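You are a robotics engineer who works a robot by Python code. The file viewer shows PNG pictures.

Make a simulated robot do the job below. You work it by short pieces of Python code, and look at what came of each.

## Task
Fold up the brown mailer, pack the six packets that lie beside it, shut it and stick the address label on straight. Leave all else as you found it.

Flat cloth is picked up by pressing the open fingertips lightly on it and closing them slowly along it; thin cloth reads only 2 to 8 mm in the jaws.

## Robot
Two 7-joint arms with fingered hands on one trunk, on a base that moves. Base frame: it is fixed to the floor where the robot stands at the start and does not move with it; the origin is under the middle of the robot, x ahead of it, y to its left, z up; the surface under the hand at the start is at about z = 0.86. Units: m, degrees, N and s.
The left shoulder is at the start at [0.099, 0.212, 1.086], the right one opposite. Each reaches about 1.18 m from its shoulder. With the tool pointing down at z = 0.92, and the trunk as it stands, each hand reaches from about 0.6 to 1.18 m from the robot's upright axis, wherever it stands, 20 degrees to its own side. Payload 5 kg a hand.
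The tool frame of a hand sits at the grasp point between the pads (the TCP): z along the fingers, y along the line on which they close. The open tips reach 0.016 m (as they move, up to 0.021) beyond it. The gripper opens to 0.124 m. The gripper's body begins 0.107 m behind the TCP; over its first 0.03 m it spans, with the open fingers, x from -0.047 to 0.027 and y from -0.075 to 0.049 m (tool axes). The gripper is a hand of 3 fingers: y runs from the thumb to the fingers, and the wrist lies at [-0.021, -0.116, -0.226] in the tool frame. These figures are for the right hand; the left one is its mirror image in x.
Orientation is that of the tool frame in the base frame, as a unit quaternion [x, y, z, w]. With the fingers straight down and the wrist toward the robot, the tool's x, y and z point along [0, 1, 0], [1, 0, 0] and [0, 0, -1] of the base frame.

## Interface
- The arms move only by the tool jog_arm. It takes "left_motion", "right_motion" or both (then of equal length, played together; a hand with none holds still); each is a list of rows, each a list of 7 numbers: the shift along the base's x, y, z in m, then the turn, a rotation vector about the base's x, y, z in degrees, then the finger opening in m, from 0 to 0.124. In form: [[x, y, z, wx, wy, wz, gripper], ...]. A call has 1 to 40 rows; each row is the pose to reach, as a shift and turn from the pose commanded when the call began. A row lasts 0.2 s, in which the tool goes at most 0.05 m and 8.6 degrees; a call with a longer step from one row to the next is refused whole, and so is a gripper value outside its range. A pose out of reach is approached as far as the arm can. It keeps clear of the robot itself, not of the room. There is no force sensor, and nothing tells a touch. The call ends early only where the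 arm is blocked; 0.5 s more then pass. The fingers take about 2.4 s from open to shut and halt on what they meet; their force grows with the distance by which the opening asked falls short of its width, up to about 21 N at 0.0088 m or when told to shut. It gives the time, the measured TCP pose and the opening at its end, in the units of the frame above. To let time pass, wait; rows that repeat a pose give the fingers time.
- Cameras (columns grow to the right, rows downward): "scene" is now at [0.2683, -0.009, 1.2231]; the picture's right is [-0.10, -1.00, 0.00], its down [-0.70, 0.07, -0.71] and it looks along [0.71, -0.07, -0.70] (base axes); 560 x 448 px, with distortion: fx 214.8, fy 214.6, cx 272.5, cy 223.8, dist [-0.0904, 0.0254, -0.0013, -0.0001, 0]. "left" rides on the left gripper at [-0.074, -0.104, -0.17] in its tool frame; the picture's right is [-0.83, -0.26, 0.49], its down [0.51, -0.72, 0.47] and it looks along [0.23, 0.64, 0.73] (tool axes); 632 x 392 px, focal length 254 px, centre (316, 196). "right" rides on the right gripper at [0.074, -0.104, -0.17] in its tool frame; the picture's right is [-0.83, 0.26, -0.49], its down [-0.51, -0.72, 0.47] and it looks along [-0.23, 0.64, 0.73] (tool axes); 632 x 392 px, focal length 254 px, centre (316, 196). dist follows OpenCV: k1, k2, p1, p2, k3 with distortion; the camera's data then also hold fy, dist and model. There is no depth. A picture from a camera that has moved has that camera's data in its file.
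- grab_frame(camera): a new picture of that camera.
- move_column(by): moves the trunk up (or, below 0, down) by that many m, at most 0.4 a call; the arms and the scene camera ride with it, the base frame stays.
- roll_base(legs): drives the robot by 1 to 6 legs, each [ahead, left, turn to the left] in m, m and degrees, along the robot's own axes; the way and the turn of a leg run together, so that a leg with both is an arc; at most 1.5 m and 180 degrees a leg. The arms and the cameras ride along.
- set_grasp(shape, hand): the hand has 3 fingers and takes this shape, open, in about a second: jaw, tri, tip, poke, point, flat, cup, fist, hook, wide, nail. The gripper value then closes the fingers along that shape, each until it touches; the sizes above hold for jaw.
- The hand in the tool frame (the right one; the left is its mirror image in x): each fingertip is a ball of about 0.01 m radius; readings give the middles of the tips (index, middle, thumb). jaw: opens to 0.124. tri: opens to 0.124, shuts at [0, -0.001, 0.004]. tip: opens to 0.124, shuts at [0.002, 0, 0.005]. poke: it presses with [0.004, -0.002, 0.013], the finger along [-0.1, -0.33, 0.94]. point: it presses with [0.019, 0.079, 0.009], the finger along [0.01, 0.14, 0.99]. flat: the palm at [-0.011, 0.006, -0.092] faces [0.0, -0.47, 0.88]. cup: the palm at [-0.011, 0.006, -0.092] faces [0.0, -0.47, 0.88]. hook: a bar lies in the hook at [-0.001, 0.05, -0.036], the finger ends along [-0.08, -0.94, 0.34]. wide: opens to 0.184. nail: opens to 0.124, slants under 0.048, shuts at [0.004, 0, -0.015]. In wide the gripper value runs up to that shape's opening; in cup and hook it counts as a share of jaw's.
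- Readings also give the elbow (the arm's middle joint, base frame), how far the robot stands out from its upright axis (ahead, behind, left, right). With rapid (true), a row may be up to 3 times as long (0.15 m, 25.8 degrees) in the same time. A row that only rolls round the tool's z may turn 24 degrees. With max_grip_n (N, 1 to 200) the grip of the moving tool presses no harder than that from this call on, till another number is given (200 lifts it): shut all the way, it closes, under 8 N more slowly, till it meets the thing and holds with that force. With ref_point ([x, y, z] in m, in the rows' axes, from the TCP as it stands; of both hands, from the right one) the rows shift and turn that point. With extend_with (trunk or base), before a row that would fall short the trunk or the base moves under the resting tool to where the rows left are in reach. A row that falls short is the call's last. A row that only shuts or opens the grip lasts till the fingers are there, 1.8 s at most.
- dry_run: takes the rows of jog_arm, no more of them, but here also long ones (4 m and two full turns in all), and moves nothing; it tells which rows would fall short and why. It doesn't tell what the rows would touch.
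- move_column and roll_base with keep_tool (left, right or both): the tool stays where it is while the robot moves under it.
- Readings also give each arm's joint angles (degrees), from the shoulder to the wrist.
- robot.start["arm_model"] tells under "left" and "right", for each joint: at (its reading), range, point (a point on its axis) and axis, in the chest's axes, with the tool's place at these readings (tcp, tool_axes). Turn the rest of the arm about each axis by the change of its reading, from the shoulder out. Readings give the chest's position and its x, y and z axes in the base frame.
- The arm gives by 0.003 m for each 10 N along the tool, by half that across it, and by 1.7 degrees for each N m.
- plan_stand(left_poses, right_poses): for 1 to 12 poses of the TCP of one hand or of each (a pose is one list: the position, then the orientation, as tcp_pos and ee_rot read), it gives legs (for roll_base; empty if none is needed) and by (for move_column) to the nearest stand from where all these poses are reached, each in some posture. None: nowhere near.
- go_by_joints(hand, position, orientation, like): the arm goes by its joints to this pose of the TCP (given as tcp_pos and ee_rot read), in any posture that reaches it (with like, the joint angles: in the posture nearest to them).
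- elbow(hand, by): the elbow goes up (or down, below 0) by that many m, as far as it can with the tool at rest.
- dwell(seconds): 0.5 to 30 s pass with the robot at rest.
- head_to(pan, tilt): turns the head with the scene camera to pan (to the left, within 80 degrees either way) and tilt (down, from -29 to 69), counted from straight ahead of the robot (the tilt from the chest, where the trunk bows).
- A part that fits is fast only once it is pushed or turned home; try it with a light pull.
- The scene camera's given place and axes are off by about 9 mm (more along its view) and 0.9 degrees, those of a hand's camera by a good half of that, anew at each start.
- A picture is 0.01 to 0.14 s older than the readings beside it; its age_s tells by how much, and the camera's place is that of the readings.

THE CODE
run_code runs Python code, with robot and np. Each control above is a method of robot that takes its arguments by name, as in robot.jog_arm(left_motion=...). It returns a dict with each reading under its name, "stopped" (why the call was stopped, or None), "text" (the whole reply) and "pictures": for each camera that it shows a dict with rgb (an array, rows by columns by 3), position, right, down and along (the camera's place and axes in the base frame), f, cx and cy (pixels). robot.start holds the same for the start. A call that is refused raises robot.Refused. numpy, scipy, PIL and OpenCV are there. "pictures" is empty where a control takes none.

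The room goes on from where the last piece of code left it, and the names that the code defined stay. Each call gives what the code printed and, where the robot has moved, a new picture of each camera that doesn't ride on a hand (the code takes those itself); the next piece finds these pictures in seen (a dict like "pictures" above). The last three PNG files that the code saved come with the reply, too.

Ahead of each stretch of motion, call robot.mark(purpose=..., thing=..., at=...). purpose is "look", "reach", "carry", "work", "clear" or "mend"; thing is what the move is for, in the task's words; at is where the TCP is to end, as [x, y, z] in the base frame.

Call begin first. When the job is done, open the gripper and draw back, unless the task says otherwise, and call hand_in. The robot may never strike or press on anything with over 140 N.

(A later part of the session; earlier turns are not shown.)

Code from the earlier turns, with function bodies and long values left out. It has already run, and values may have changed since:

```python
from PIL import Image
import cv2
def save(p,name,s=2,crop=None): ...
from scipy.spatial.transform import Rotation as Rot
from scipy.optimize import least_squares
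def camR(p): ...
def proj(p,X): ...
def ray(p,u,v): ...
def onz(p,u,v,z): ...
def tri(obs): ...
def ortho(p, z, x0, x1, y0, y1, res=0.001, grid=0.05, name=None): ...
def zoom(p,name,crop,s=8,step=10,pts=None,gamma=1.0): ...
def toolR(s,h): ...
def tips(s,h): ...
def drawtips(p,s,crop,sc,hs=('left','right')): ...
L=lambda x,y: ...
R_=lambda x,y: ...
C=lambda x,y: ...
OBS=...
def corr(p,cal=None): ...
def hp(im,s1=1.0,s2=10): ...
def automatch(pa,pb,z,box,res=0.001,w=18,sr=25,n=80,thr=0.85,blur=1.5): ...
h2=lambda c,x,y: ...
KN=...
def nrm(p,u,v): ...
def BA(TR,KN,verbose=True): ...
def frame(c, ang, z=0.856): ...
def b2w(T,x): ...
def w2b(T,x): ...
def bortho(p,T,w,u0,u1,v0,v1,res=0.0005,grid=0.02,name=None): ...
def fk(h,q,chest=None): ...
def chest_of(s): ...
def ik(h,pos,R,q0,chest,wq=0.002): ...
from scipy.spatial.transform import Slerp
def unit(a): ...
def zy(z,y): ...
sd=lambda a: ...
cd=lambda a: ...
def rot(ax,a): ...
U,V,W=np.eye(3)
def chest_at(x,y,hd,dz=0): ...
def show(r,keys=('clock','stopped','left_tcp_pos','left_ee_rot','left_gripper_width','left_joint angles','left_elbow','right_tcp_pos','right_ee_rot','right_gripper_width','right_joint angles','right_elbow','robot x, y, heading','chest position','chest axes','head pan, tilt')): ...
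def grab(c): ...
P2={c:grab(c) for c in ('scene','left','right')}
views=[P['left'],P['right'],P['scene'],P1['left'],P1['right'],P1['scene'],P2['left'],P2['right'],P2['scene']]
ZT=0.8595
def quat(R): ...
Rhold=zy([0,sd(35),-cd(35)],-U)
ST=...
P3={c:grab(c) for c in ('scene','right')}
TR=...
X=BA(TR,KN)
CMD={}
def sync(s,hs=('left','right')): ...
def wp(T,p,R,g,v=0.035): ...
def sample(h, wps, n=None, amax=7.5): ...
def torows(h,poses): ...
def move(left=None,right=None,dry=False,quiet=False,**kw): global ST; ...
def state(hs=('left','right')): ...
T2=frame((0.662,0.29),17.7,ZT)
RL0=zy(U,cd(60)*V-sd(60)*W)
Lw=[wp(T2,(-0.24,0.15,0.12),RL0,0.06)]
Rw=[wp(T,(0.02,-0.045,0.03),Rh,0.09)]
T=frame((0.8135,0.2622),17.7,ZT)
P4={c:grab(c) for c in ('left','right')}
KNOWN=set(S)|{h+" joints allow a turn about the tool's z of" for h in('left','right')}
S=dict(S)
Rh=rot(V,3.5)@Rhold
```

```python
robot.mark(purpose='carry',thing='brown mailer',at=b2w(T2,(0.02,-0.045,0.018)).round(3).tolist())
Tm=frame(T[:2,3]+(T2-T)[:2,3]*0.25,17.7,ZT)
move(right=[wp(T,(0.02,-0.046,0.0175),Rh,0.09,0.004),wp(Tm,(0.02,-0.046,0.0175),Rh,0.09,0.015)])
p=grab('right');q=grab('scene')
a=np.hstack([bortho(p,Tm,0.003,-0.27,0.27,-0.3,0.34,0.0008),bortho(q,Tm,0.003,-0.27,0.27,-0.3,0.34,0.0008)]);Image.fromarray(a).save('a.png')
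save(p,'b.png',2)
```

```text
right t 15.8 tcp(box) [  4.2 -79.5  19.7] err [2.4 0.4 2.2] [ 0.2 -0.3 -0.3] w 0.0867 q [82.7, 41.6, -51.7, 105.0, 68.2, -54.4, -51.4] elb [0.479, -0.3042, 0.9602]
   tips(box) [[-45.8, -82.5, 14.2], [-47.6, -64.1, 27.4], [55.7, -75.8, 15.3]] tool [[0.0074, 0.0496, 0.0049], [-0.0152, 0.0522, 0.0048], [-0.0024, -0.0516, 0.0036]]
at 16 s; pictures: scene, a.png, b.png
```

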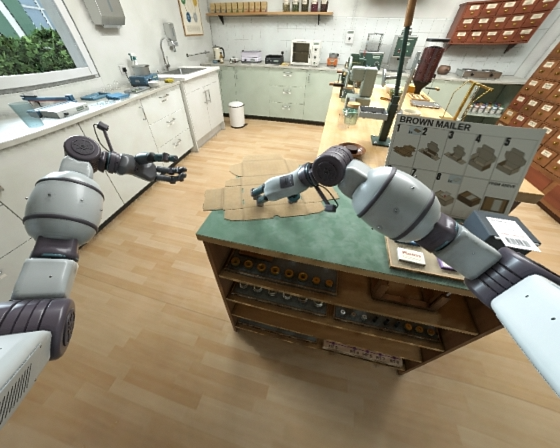

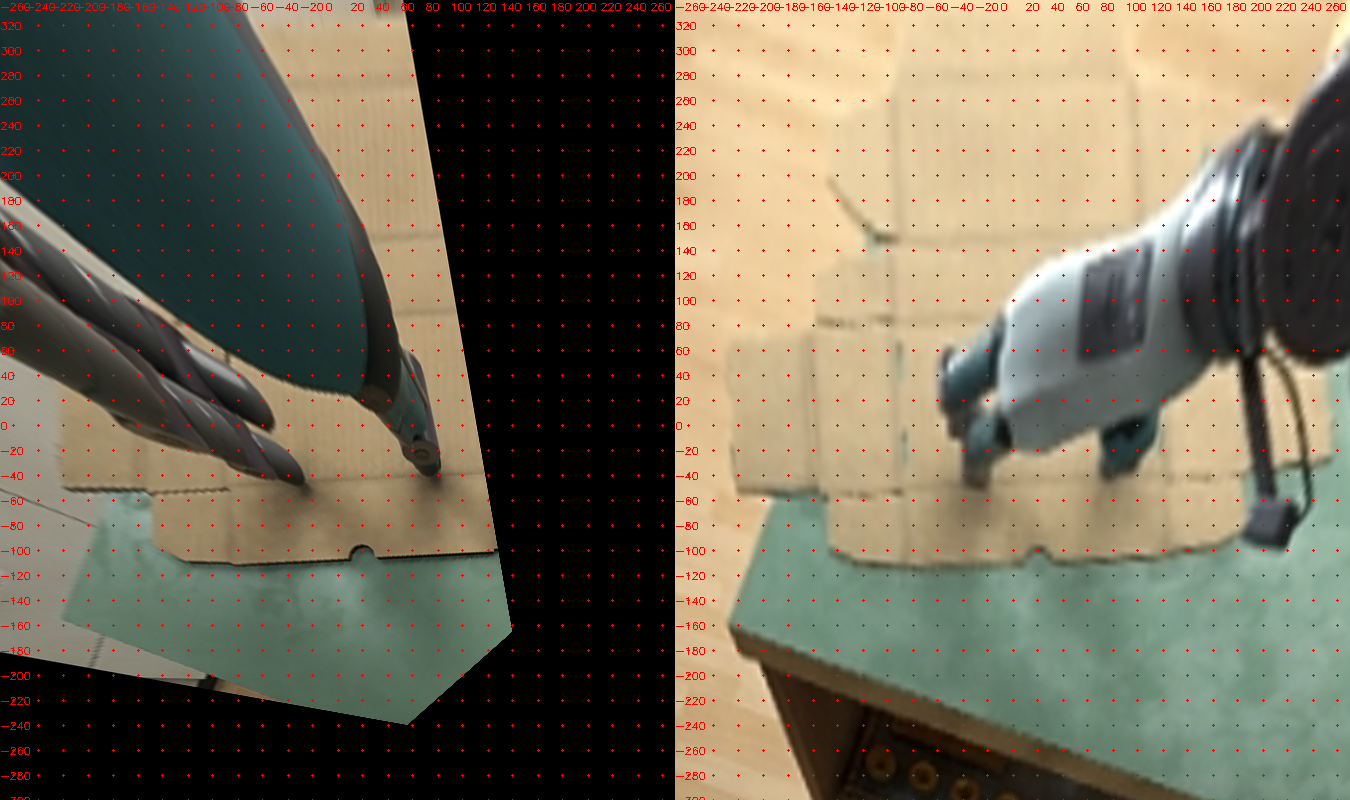

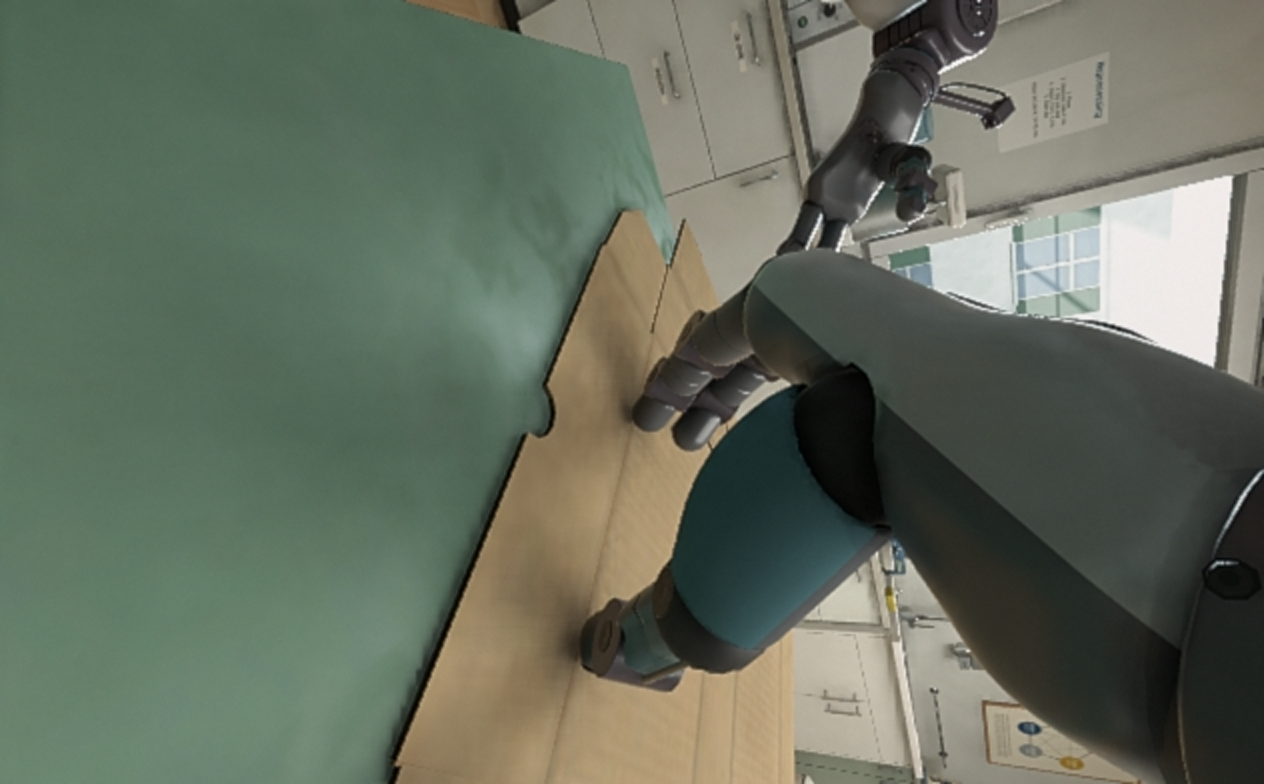

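```python
def Hm(p,ax,a):
    M=np.eye(4);R=rot(ax,a);M[:3,:3]=R;M[:3,3]=np.array(p)-R@np.array(p);return M
A0=dict(F=0,B=0,lid=0,tuck=0,eFR=0,eFL=0,eBR=0,eBL=0,oR=0,oL=0,sR=0,sL=0,iR=0,iL=0,dR=0,dL=0)
HW=0.003
def panels(A):
    A={**A0,**A};out={};mm=lambda L,s=1:np.array([[s*a/1000,b/1000,HW] for a,b in L])
    I=np.eye(4);out['base']=(I,mm([(-108,-67),(108,-67),(108,67),(-108,67)]))
    F=Hm((0,-.067,HW),-U,A['F']);out['F']=(F,mm([(-106,-67),(106,-67),(106,-131),(10,-131),(7,-124),(0,-121),(-7,-124),(-10,-131),(-106,-131)]))
    B=Hm((0,.067,HW),U,A['B']);out['B']=(B,mm([(-106,67),(106,67),(106,131),(-106,131)]))
    Ld=B@Hm((0,.131,HW),U,A['lid']);out['lid']=(Ld,mm([(-98.5,131),(98.5,131),(98.5,262),(-98.5,262)]))
    out['tuck']=(Ld@Hm((0,.262,HW),U,A['tuck']),mm([(-93,262),(93,262),(93,298),(87,312),(73,318),(-73,318),(-87,312),(-93,298)]))
    for n,s in (('R',1),('L',-1)):
        out['eF'+n]=(F@Hm((s*.106,0,HW),-s*V,A['eF'+n]),mm([(106,-70),(169,-70),(169,-112),(143,-127),(106,-128)],s))
        out['eB'+n]=(B@Hm((s*.106,0,HW),-s*V,A['eB'+n]),mm([(106,70),(169,70),(169,112),(143,127),(106,128)],s))
        O=Hm((s*.108,0,HW),-s*V,A['o'+n]);out['o'+n]=(O,mm([(108,-68),(173,-68),(173,68),(108,68)],s))
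        Sx=O@Hm((s*.173,0,HW),-s*V,A['s'+n]);out['s'+n]=(Sx,mm([(173,-64),(179.5,-64),(179.5,64),(173,64)],s))
        out['i'+n]=(Sx@Hm((s*.1795,0,HW),-s*V,A['i'+n]),mm([(179.5,-64),(241,-62),(241,-47),(244,-46),(244,-25),(241,-24),(241,24),(244,25),(244,46),(241,47),(241,62),(179.5,64)],s))
        out['d'+n]=(Ld@Hm((s*.0985,0,HW),-s*V,A['d'+n]),mm([(98.5,133),(112,136),(128,149),(143,170),(153,194),(153,237),(98.5,256)],s))
        for k,t in (('F',-1),('B',1)): out['slot'+n+k]=(I,mm([(100.5,t*22),(105,t*22),(105,t*49),(100.5,t*49)],s))
    return out
def ppt(A,name,u,v):
    M=panels(A)[name][0];return M[:3,:3]@np.array([u/1000,v/1000,HW])+M[:3,3]
def overlay(p,T,A,crop=None,s=2,only=None,name=None,extra=None):
    crop=crop or (0,0,p['rgb'].shape[1],p['rgb'].shape[0]);o=zoom(p,None,crop,s);c=corr(p)
    for n,(M,Q) in panels(A).items():
        if only and n not in only: continue
        Q=Q@M[:3,:3].T+M[:3,3];Q=np.vstack([Q,Q[:1]])
        Q=np.vstack([np.linspace(a,b,6) for a,b in zip(Q[:-1],Q[1:])]);Xw=b2w(T,Q)
        okk=(Xw-c['position'])@c['along']>0.02;uv=(proj(c,Xw)-crop[:2])*s
        for i in range(len(uv)-1):
            if okk[i] and okk[i+1] and np.abs(uv[i:i+2]).max()<2e4: cv2.line(o,tuple(np.round(uv[i]*8).astype(int)),tuple(np.round(uv[i+1]*8).astype(int)),(255,0,0),1,cv2.LINE_AA,3)
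    if extra is not None:
        for q in (proj(c,np.reshape(extra,(-1,3)))-crop[:2])*s: cv2.drawMarker(o,tuple(q.round().astype(int)),(0,0,255),0,9,1)
    if name: Image.fromarray(o).save(name)
    return o
def fit(obs,T,A,free,pose=True,dz=False):
    # obs: (picture, px, py, panel, u_mm, v_mm)
    ang=np.degrees(np.arctan2(T[1,1],T[0,1]));x0=np.r_[T[0,3]*1000,T[1,3]*1000,ang,T[2,3]*1000,[{**A0,**A}[k] for k in free]]
    def mk(x): return frame(x[:2]/1000,x[2],x[3]/1000),{**A,**dict(zip(free,x[4:]))}
    def f(x):
        Tn,An=mk(x);pn=panels(An);e=[]
        for p,px,py,n,u,v in obs:
            M=pn[n][0];e+=list(proj(corr(p),b2w(Tn,M[:3,:3]@[u/1000,v/1000,HW]+M[:3,3]))-[px,py])
        return np.r_[e,(x-x0)[:3]*(0.01 if pose else 100),(x-x0)[3]*(0.3 if dz else 100),(x-x0)[4:]*0.002]
    r=least_squares(f,x0,loss='soft_l1');Tn,An=mk(r.x)
    print('pose',r.x[:4].round(1),{k:round(float(An[k]),1) for k in free},'res',f(r.x)[:2*len(obs)].round(1).tolist());return Tn,An
pl=grab('left')
Tg=frame(b2w(Tm,(0.018,0.021,0)),19.5,ZT+0.001)
overlay(p,Tg,{},name='a.png');overlay(pl,Tg,{},(250,100,450,360),4,name='b.png');overlay(q,Tg,{},(190,140,350,250),7,name='c.png');
```

```text
at 16 s; pictures: a.png, b.png, c.png
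```

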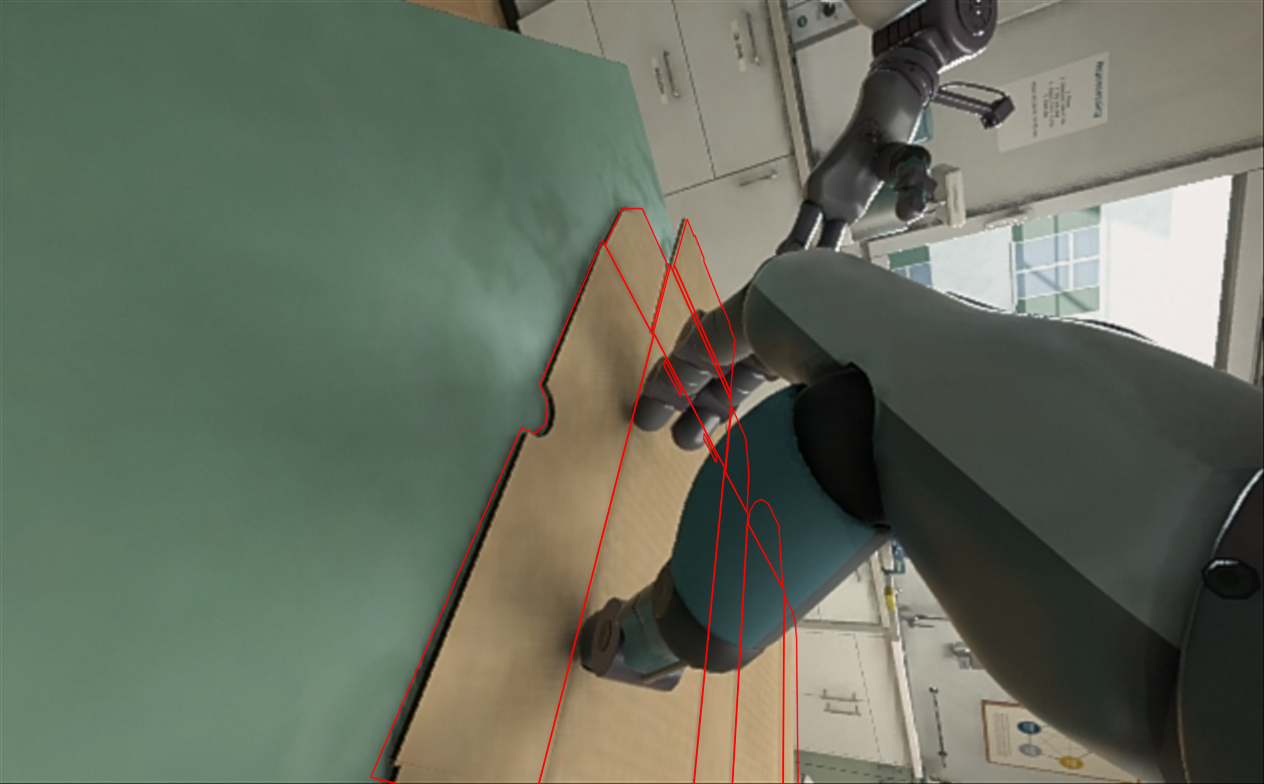

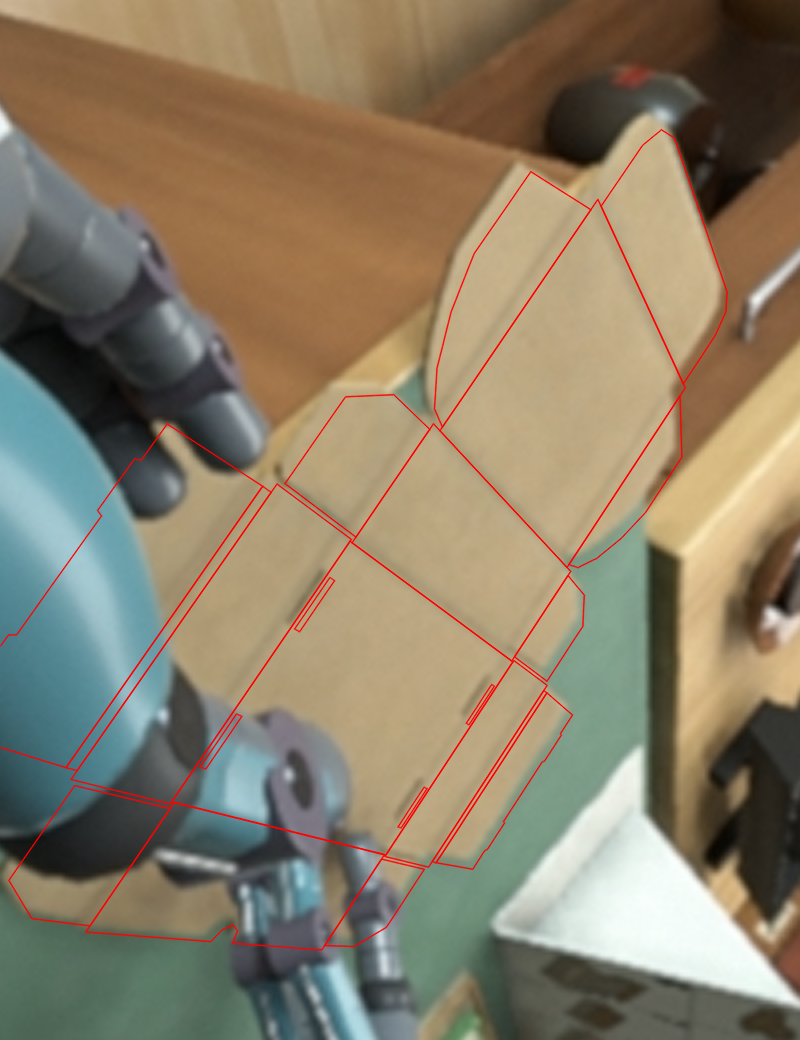

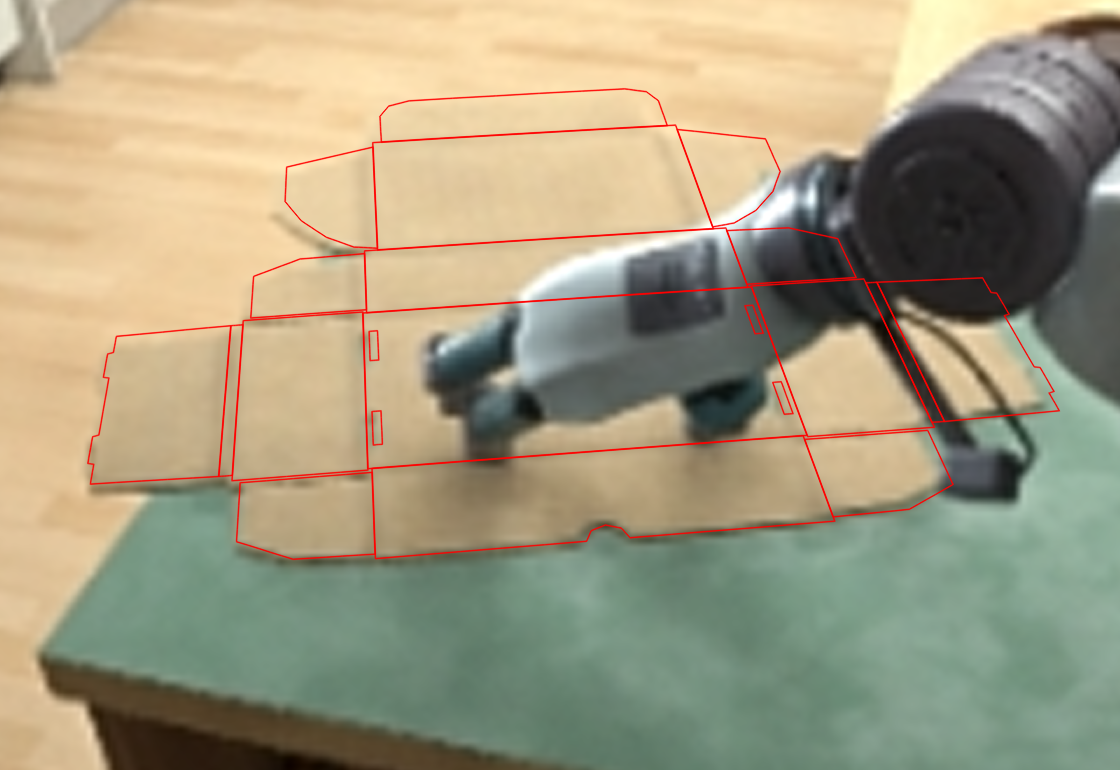

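```python
def ob(p,crop,s,L): return [(p,crop[0]+x/s,crop[1]+y/s,n,u,v) for x,y,n,u,v in L]
obs=ob(p,(0,0),2,[(528,433,'F',10,-131),(548,385,'F',-10,-131),(398,763,'F',106,-131),(684,221,'iL',-241,-62),(641,210,'eFL',-169,-112)])+ob(pl,(250,100),4,[(306,599,'base',-102.75,35.5),(476,697,'base',102.75,35.5),(408,803,'base',102.75,-35.5),(518,163,'dL',-153,237)])
T,_=fit(obs,Tg,{},[],dz=True)
# table corner and edges
pc=corr(p);print('table FL corner',onz(pc,627/2,64/2,0.861),onz(corr(q),190+40/7,140+654/7,0.861),'front edge',onz(pc,405/2,0,0.861),'left edge',onz(pc,665/2,195/2,0.861))
print(onz(corr(P2['left']),1004/2,731/2,0.861),onz(corr(P2['left']),902/2,345/2,0.861),onz(corr(P2['left']),1263/2,746/2,0.861))
RLp=zy(U,-W)
Lw=[wp(T,(-0.29,0.02,0.03),RLp,0.045),wp(T,(-0.265,0.02,0.003),RLp,0.035,0.025),wp(T,(-0.218,0.02,0.003),RLp,0.03,0.02)]
move(Lw,dry=True);
```

```text
pose [803.6 265.1  20.5 859.3] {} res [0.5, -2.0, -1.0, 0.7, -1.4, 0.1, 1.1, -2.1, 0.6, -0.8, 0.9, -1.5, 1.2, -1.4, 1.3, -2.0, 1.4, -2.5]
table FL corner [0.55941084 0.43929219 0.861     ] [0.5557837  0.43772022 0.861     ] front edge [0.55053365 0.24419688 0.861     ] left edge [0.63994176 0.43840026 0.861     ]
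[0.55801328 0.44445123 0.861     ] [0.90803089 0.42481585 0.861     ] [0.55281124 0.30996077 0.861     ]
8 rows: every row is in reach
left fingertips at the last pose, as now bent (base frame): [[0.755, 0.474, 0.824], [0.733, 0.466, 0.823], [0.747, 0.472, 0.904]]
at 16 s; pictures: scene
```

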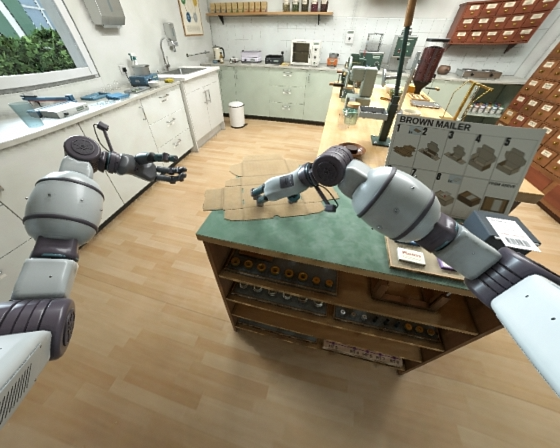

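```python
robot.mark(purpose='reach',thing='brown mailer',at=b2w(T,(-0.218,0.02,0.003)).round(3).tolist())
move(Lw+[wp(T,(-0.218,0.02,0.003),RLp,0.0)],max_grip_n=15)
pl=grab('left');overlay(pl,T,{},name='a.png');
```

```text
left t 20.1 tcp(box) [-217.6   18.1    5.1] err [ 0.4 -1.9  2.1] [ 0.2 -0.1 -0. ] w 0.0018 q [76.1, 23.8, -17.3, 65.3, 82.6, -93.4, 106.4] elb [0.2262, 0.5616, 0.8916]
   tips(box) [[-214.1, 27.4, -3.1], [-212.7, 2.7, -3.4], [-214.2, 19.3, 15.2]] tool [[-0.0093, 0.0082, 0.0035], [0.0154, 0.0084, 0.0049], [-0.0012, -0.0101, 0.0034]]
at 20 s; pictures: scene, a.png
```

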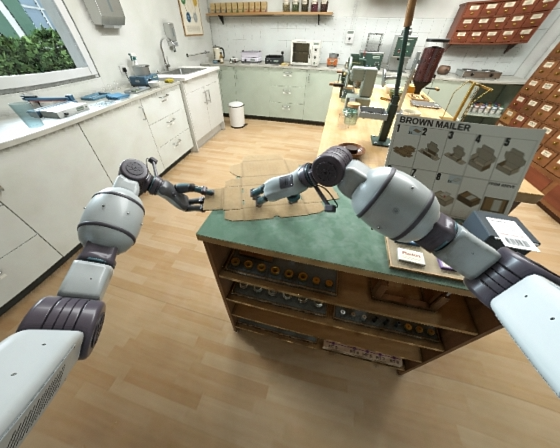

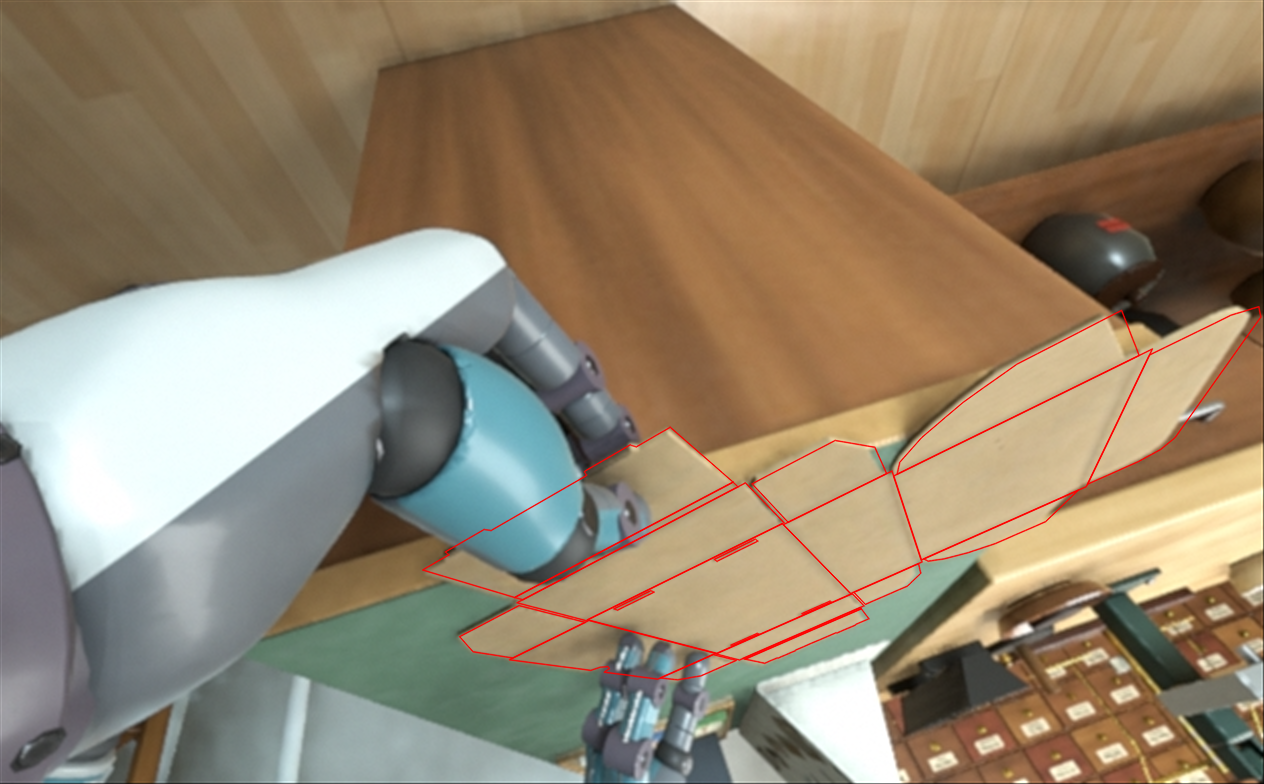

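```python
def lerpT(Ta,Tb,s):
    a=np.degrees(np.arctan2(Ta[1,1],Ta[0,1]));b=np.degrees(np.arctan2(Tb[1,1],Tb[0,1]))
    return frame(Ta[:2,3]*(1-s)+Tb[:2,3]*s,a*(1-s)+b*s,Ta[2,3])
ZT=0.8595
T[2,3]=ZT;T2=frame((0.667,0.283),18,ZT)
robot.mark(purpose='carry',thing='brown mailer',at=b2w(T2,(-0.218,0.02,0.005)).round(3).tolist())
pR=w2b(T,CMD['right'][0])
move(right=[wp(T,pR+[0,0.003,0.015],Rh,0.09,0.008)],quiet=True)
move(left=[wp(T2,(-0.218,0.02,0.005),RLp,0.0,0.018)],right=[wp(T2,(0.02,-0.04,0.03),Rh,0.09)],quiet=True)
T=T2;state()
p=grab('right');q=grab('scene');pl=grab('left')
overlay(p,T,{},name='a.png');overlay(pl,T,{},name='b.png');overlay(q,T,{},(150,140,350,280),6,name='c.png');
```

```text
left t 23.3 tcp(box) [-217.7   19.     5.1] err [ 0.3 -1.   0.1] [-0.   0.3 -0.2] w 0.0015 q [62.8, 32.6, -10.8, 84.4, 89.0, -97.6, 110.4] elb [0.1192, 0.5993, 0.8518]
   tips(box) [[-213.5, 27.1, -3.0], [-213.6, 3.3, -3.3], [-214.6, 19.4, 15.4]] tool [[-0.0081, 0.0081, 0.0042], [0.0157, 0.0084, 0.0042], [-0.0004, -0.0103, 0.003]]
right t 23.3 tcp(box) [ 21.5 -40.9  29.6] err [ 1.5 -0.9 -0.4] [ 0.1  0.2 -0.2] w 0.0911 q [79.8, 42.9, -52.8, 119.3, 58.8, -57.1, -37.3] elb [0.4648, -0.3165, 0.9526]
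   tips(box) [[-34.1, -44.2, 24.8], [-32.9, -25.4, 37.4], [76.5, -38.3, 23.1]] tool [[0.0077, 0.0552, 0.0048], [-0.0149, 0.0549, 0.0053], [-0.0005, -0.0553, 0.004]]
at 23 s; pictures: scene, a.png, b.png, c.png
```

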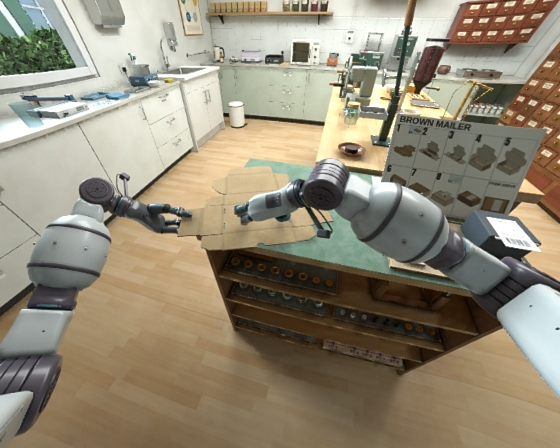

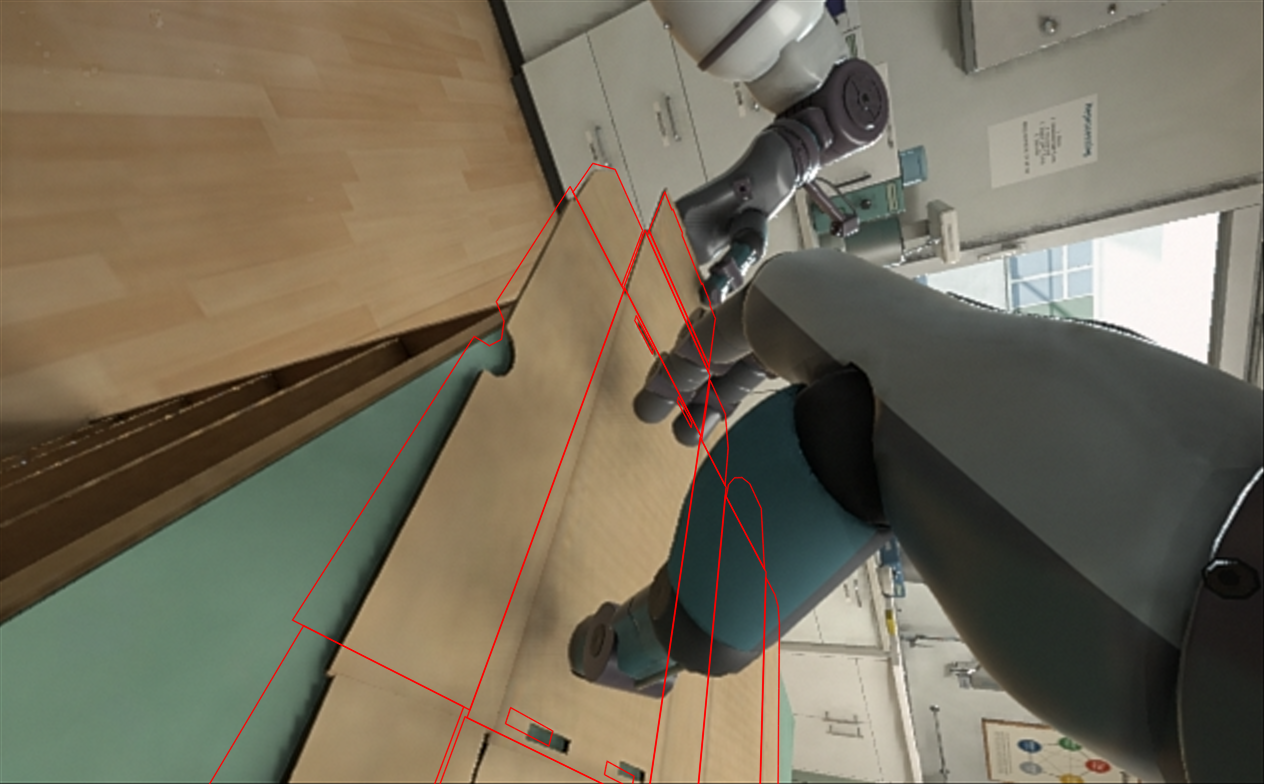

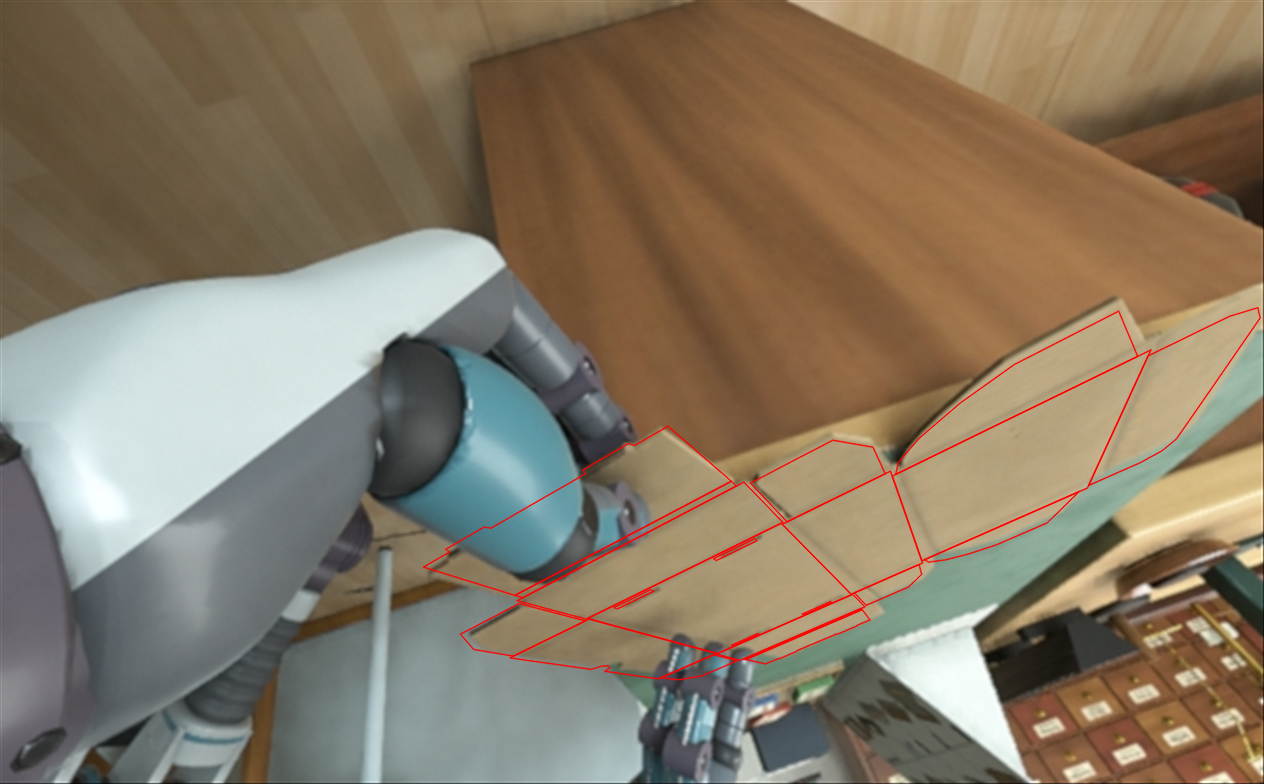

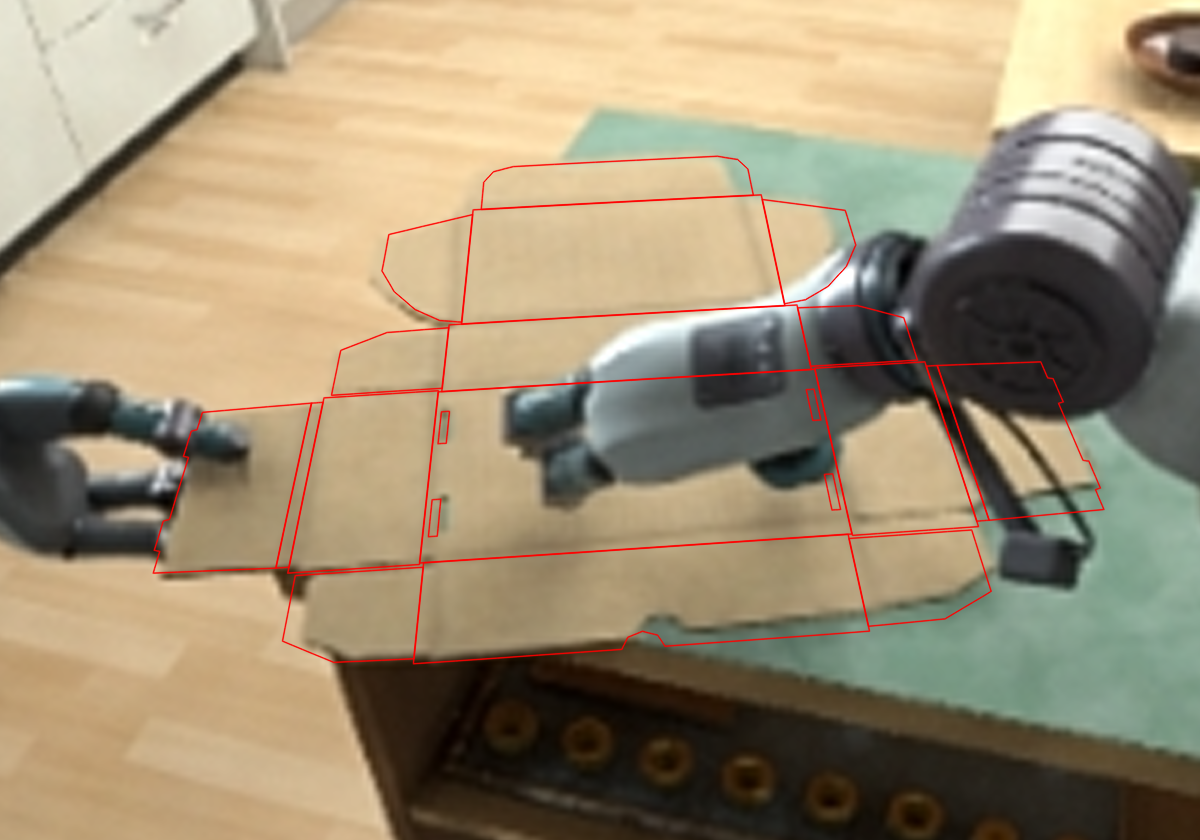

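```python
obs=ob(p,(0,0),2,[(483,371,'F',10,-131),(507,328,'F',-10,-131),(329,674,'F',106,-131),(665,193,'iL',-241,-62),(487,733,'base',107,-68),(547,738,'base',102.75,-35.5)])+ob(pl,(0,0),2,[(1116,298,'dL',-153,237),(670,428,'iL',-241,62),(740,546,'base',-102.75,35.5),(884,612,'iR',241,62)])
T,_=fit(obs,T,{},[],dz=True);print(T[2,3]);T[2,3]=ZT
TFL=np.array([0.558,0.441]);eL=unit([0.35,-0.016]);eF=unit([-0.038,-1])
def overhang(X):
    d=np.asarray(X)[:2]-TFL;return round(float(-d@[eL[1],-eL[0]])*1000),round(float(d@[eF[1],-eF[0]])*1000)
for n,pt in dict(flap200=(-.153,.2),flap170=(-.143,.17),flap230=(-.153,.23),wing0=(-.241,0),fw=(-.106,-.131),fw70=(-.07,-.131),ear=(-.143,-.127),baseFL=(-.108,-.067),baseBL=(-.108,.067)).items(): print(n,overhang(b2w(T,[*pt,0])))
```

```text
pose [675.6 284.8  20.2 860. ] {} res [0.4, -2.2, -1.6, 0.2, -2.9, -2.0, -0.5, -0.1, 0.7, 2.7, 0.7, 3.5, 7.2, -1.0, -2.4, -1.0, 1.0, 0.2, 0.8, 0.4]
0.8600346063111982
flap200 (68, -250)
flap170 (47, -226)
flap230 (80, -278)
wing0 (72, -32)
fw (-104, 38)
fw70 (-137, 24)
ear (-68, 48)
baseFL (-77, -20)
baseBL (-25, -144)
at 23 s; pictures: none, as the robot has not moved
```

```python
RB=0.009
FL=np.array([[-0.008,0.0395,0.005],[0.015,0.040,0.005]])
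def backpose(th,Rr,u,gap=0.0):
    rho=np.interp(th,[0,60,90,130],[85,35,18,5]);tau=np.interp(th,[0,30,90],[0,0,18])
    R=zy(cd(tau)*U-sd(tau)*W,cd(rho)*V-sd(rho)*W)
    d=cd(th)*V+sd(th)*W;n=sd(th)*V-cd(th)*W
    f=FL@R.T;m=f.mean(0)
    p=np.array([u,0.067,0.004])+Rr*d-m
    p+=n*(RB+0.001+gap-((f-m)@n).min())
    return p,R
def backwp(ths,v=0.014):
    return [wp(T,*backpose(t,np.interp(t,[0,20,60],[0.135,0.135,0.105]),np.interp(t,[0,10,35],[-0.114,-0.114,-0.09])),0.06,v) for t in ths]
p0,R0=backpose(0,0.135,-0.114,0.008);print(p0)
robot.mark(purpose='work',thing='brown mailer',at=b2w(T,(0.02,-0.04,0.0175)).round(3).tolist())
move(right=[wp(T,(0.02,-0.04,0.0175),Rh,0.09,0.006)])
robot.mark(purpose='reach',thing='brown mailer',at=b2w(T,p0).round(3).tolist())
pc_=w2b(T,CMD['left'][0]);Rc=T[:3,:3].T@CMD['left'][1]
Lw=[wp(T,pc_,Rc,0.02),wp(T,pc_+[-0.05,0,0.0],Rc,0.04,0.025),wp(T,(-0.27,0.09,0.012),R0,0.06),wp(T,(-0.21,0.18,p0[2]),R0,0.06),wp(T,(-0.17,p0[1],p0[2]),R0,0.06),wp(T,p0,R0,0.06,0.02)]
move(Lw+backwp(range(0,121,10)),dry=True)
move(Lw)
pl=grab('left');overlay(pl,T,{},name='a.png');
```

```text
[-0.119       0.20202224  0.02465244]
right t 24.3 tcp(box) [ 21.1 -41.   21.6] err [ 1.1 -1.   4.1] [ 0.3 -0.5 -0.3] w 0.0908 q [79.9, 42.9, -53.3, 117.1, 61.5, -55.7, -41.8] elb [0.4661, -0.3197, 0.9537]
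   tips(box) [[-34.5, -44.2, 16.1], [-33.4, -25.5, 28.7], [76.9, -38.4, 17.8]] tool [[0.0077, 0.0552, 0.0048], [-0.0149, 0.0549, 0.0053], [-0.0018, -0.0559, 0.0024]]
33 rows: every row is in reach
left fingertips at the last pose, as now bent (base frame): [[0.645, 0.365, 0.978], [0.64, 0.371, 0.956], [0.626, 0.361, 0.973]]
left t 28.2 tcp(box) [-118.8  201.6   24.2] err [ 0.2 -0.4 -0.5] [ 0.2 -0.   0.1] w 0.0588 q [85.8, 17.7, -18.6, 50.5, 78.2, -90.1, 97.9] elb [0.2954, 0.5322, 0.9409]
   tips(box) [[-113.6, 212.9, -15.3], [-113.9, 190.4, -17.4], [-115.7, 198.0, 64.2]] tool [[-0.0077, 0.0404, 0.0052], [0.0149, 0.0404, 0.0048], [0.0, -0.0402, 0.0031]]
at 28 s; pictures: scene, a.png
```

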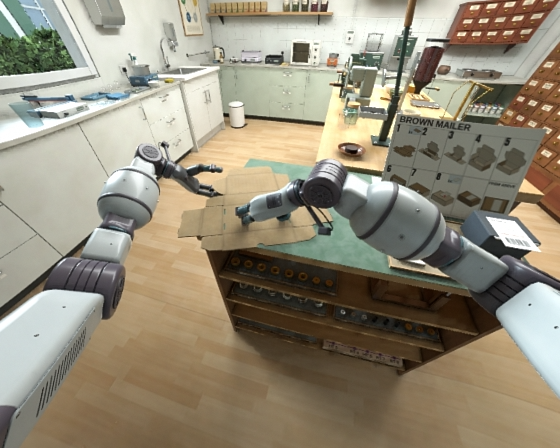

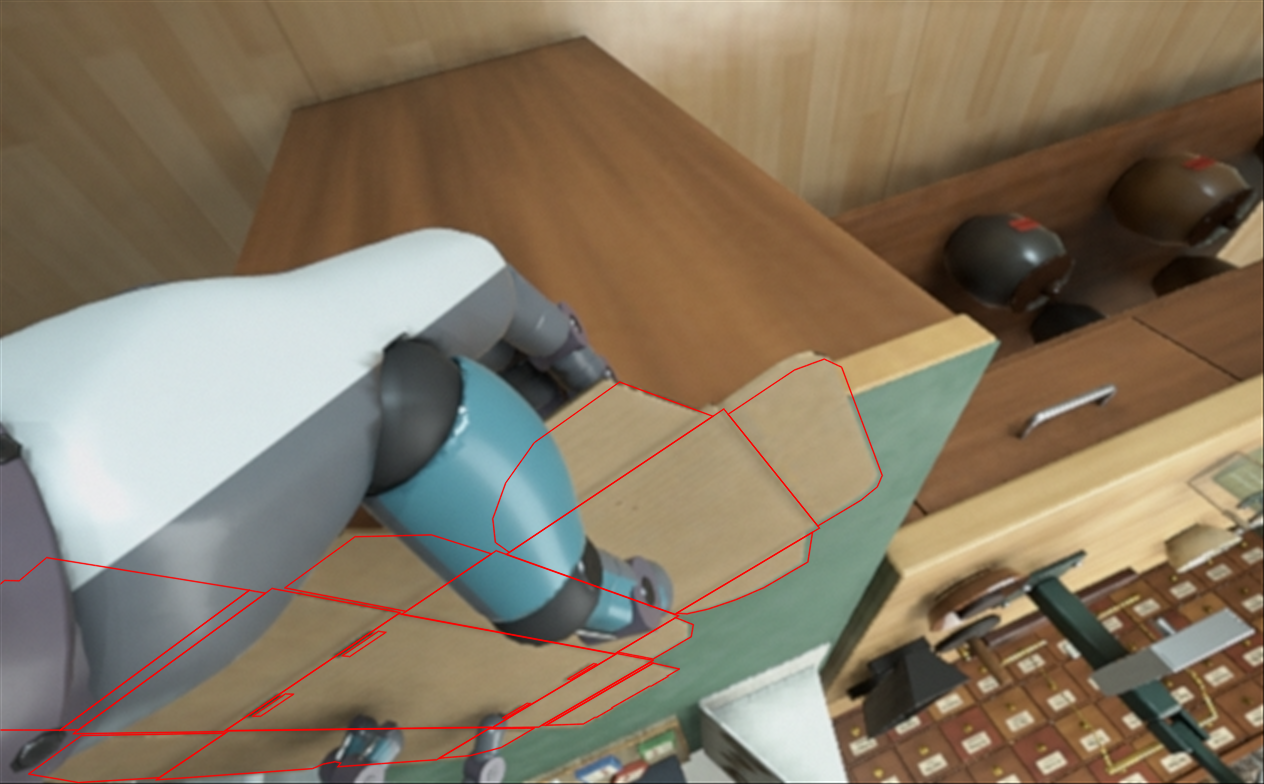

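```python
robot.mark(purpose='work',thing='brown mailer',at=b2w(T,backpose(90,0.105,-0.09)[0]).round(3).tolist())
move(backwp(range(0,91,10)));state(['right'])
def look(A,cams=('right','left','scene'),scrop=(150,110,350,280)):
    global p,pl,q
    for c in cams:
        g=grab(c)
        if c=='right': p=g;overlay(g,T,A,name='a.png')
        if c=='left': pl=g;overlay(g,T,A,name='b.png')
        if c=='scene': q=g;overlay(g,T,A,scrop,5,name='c.png')
look(dict(B=90))
```

```text
left t 32.2 tcp(box) [-90.   41.  124.7] err [ 0.1 -2.2 -0.2] [-0.  -0.1  0.1] w 0.0602 q [61.7, 29.5, -15.7, 106.9, 64.0, -63.0, 72.7] elb [0.1281, 0.5775, 0.8345]
   tips(box) [[-86.3, 82.2, 120.3], [-93.2, 74.6, 97.1], [-82.8, 1.9, 135.1]] tool [[-0.0093, 0.0402, 0.0049], [0.0161, 0.0402, 0.0055], [0.0, -0.041, 0.0037]]
right t 32.2 tcp(box) [ 22.1 -42.6  22.4] err [ 2.1 -2.6  4.9] [ 0.1 -0.9 -0.4] w 0.088 q [80.2, 42.7, -53.5, 117.1, 61.1, -56.5, -41.2] elb [0.4696, -0.3172, 0.9533]
   tips(box) [[-32.5, -47.1, 15.4], [-32.5, -27.0, 29.1], [77.7, -42.2, 16.4]] tool [[0.0094, 0.0542, 0.005], [-0.0149, 0.0549, 0.0053], [0.0013, -0.0558, 0.0033]]
at 32 s; pictures: scene, a.png, b.png, c.png
```

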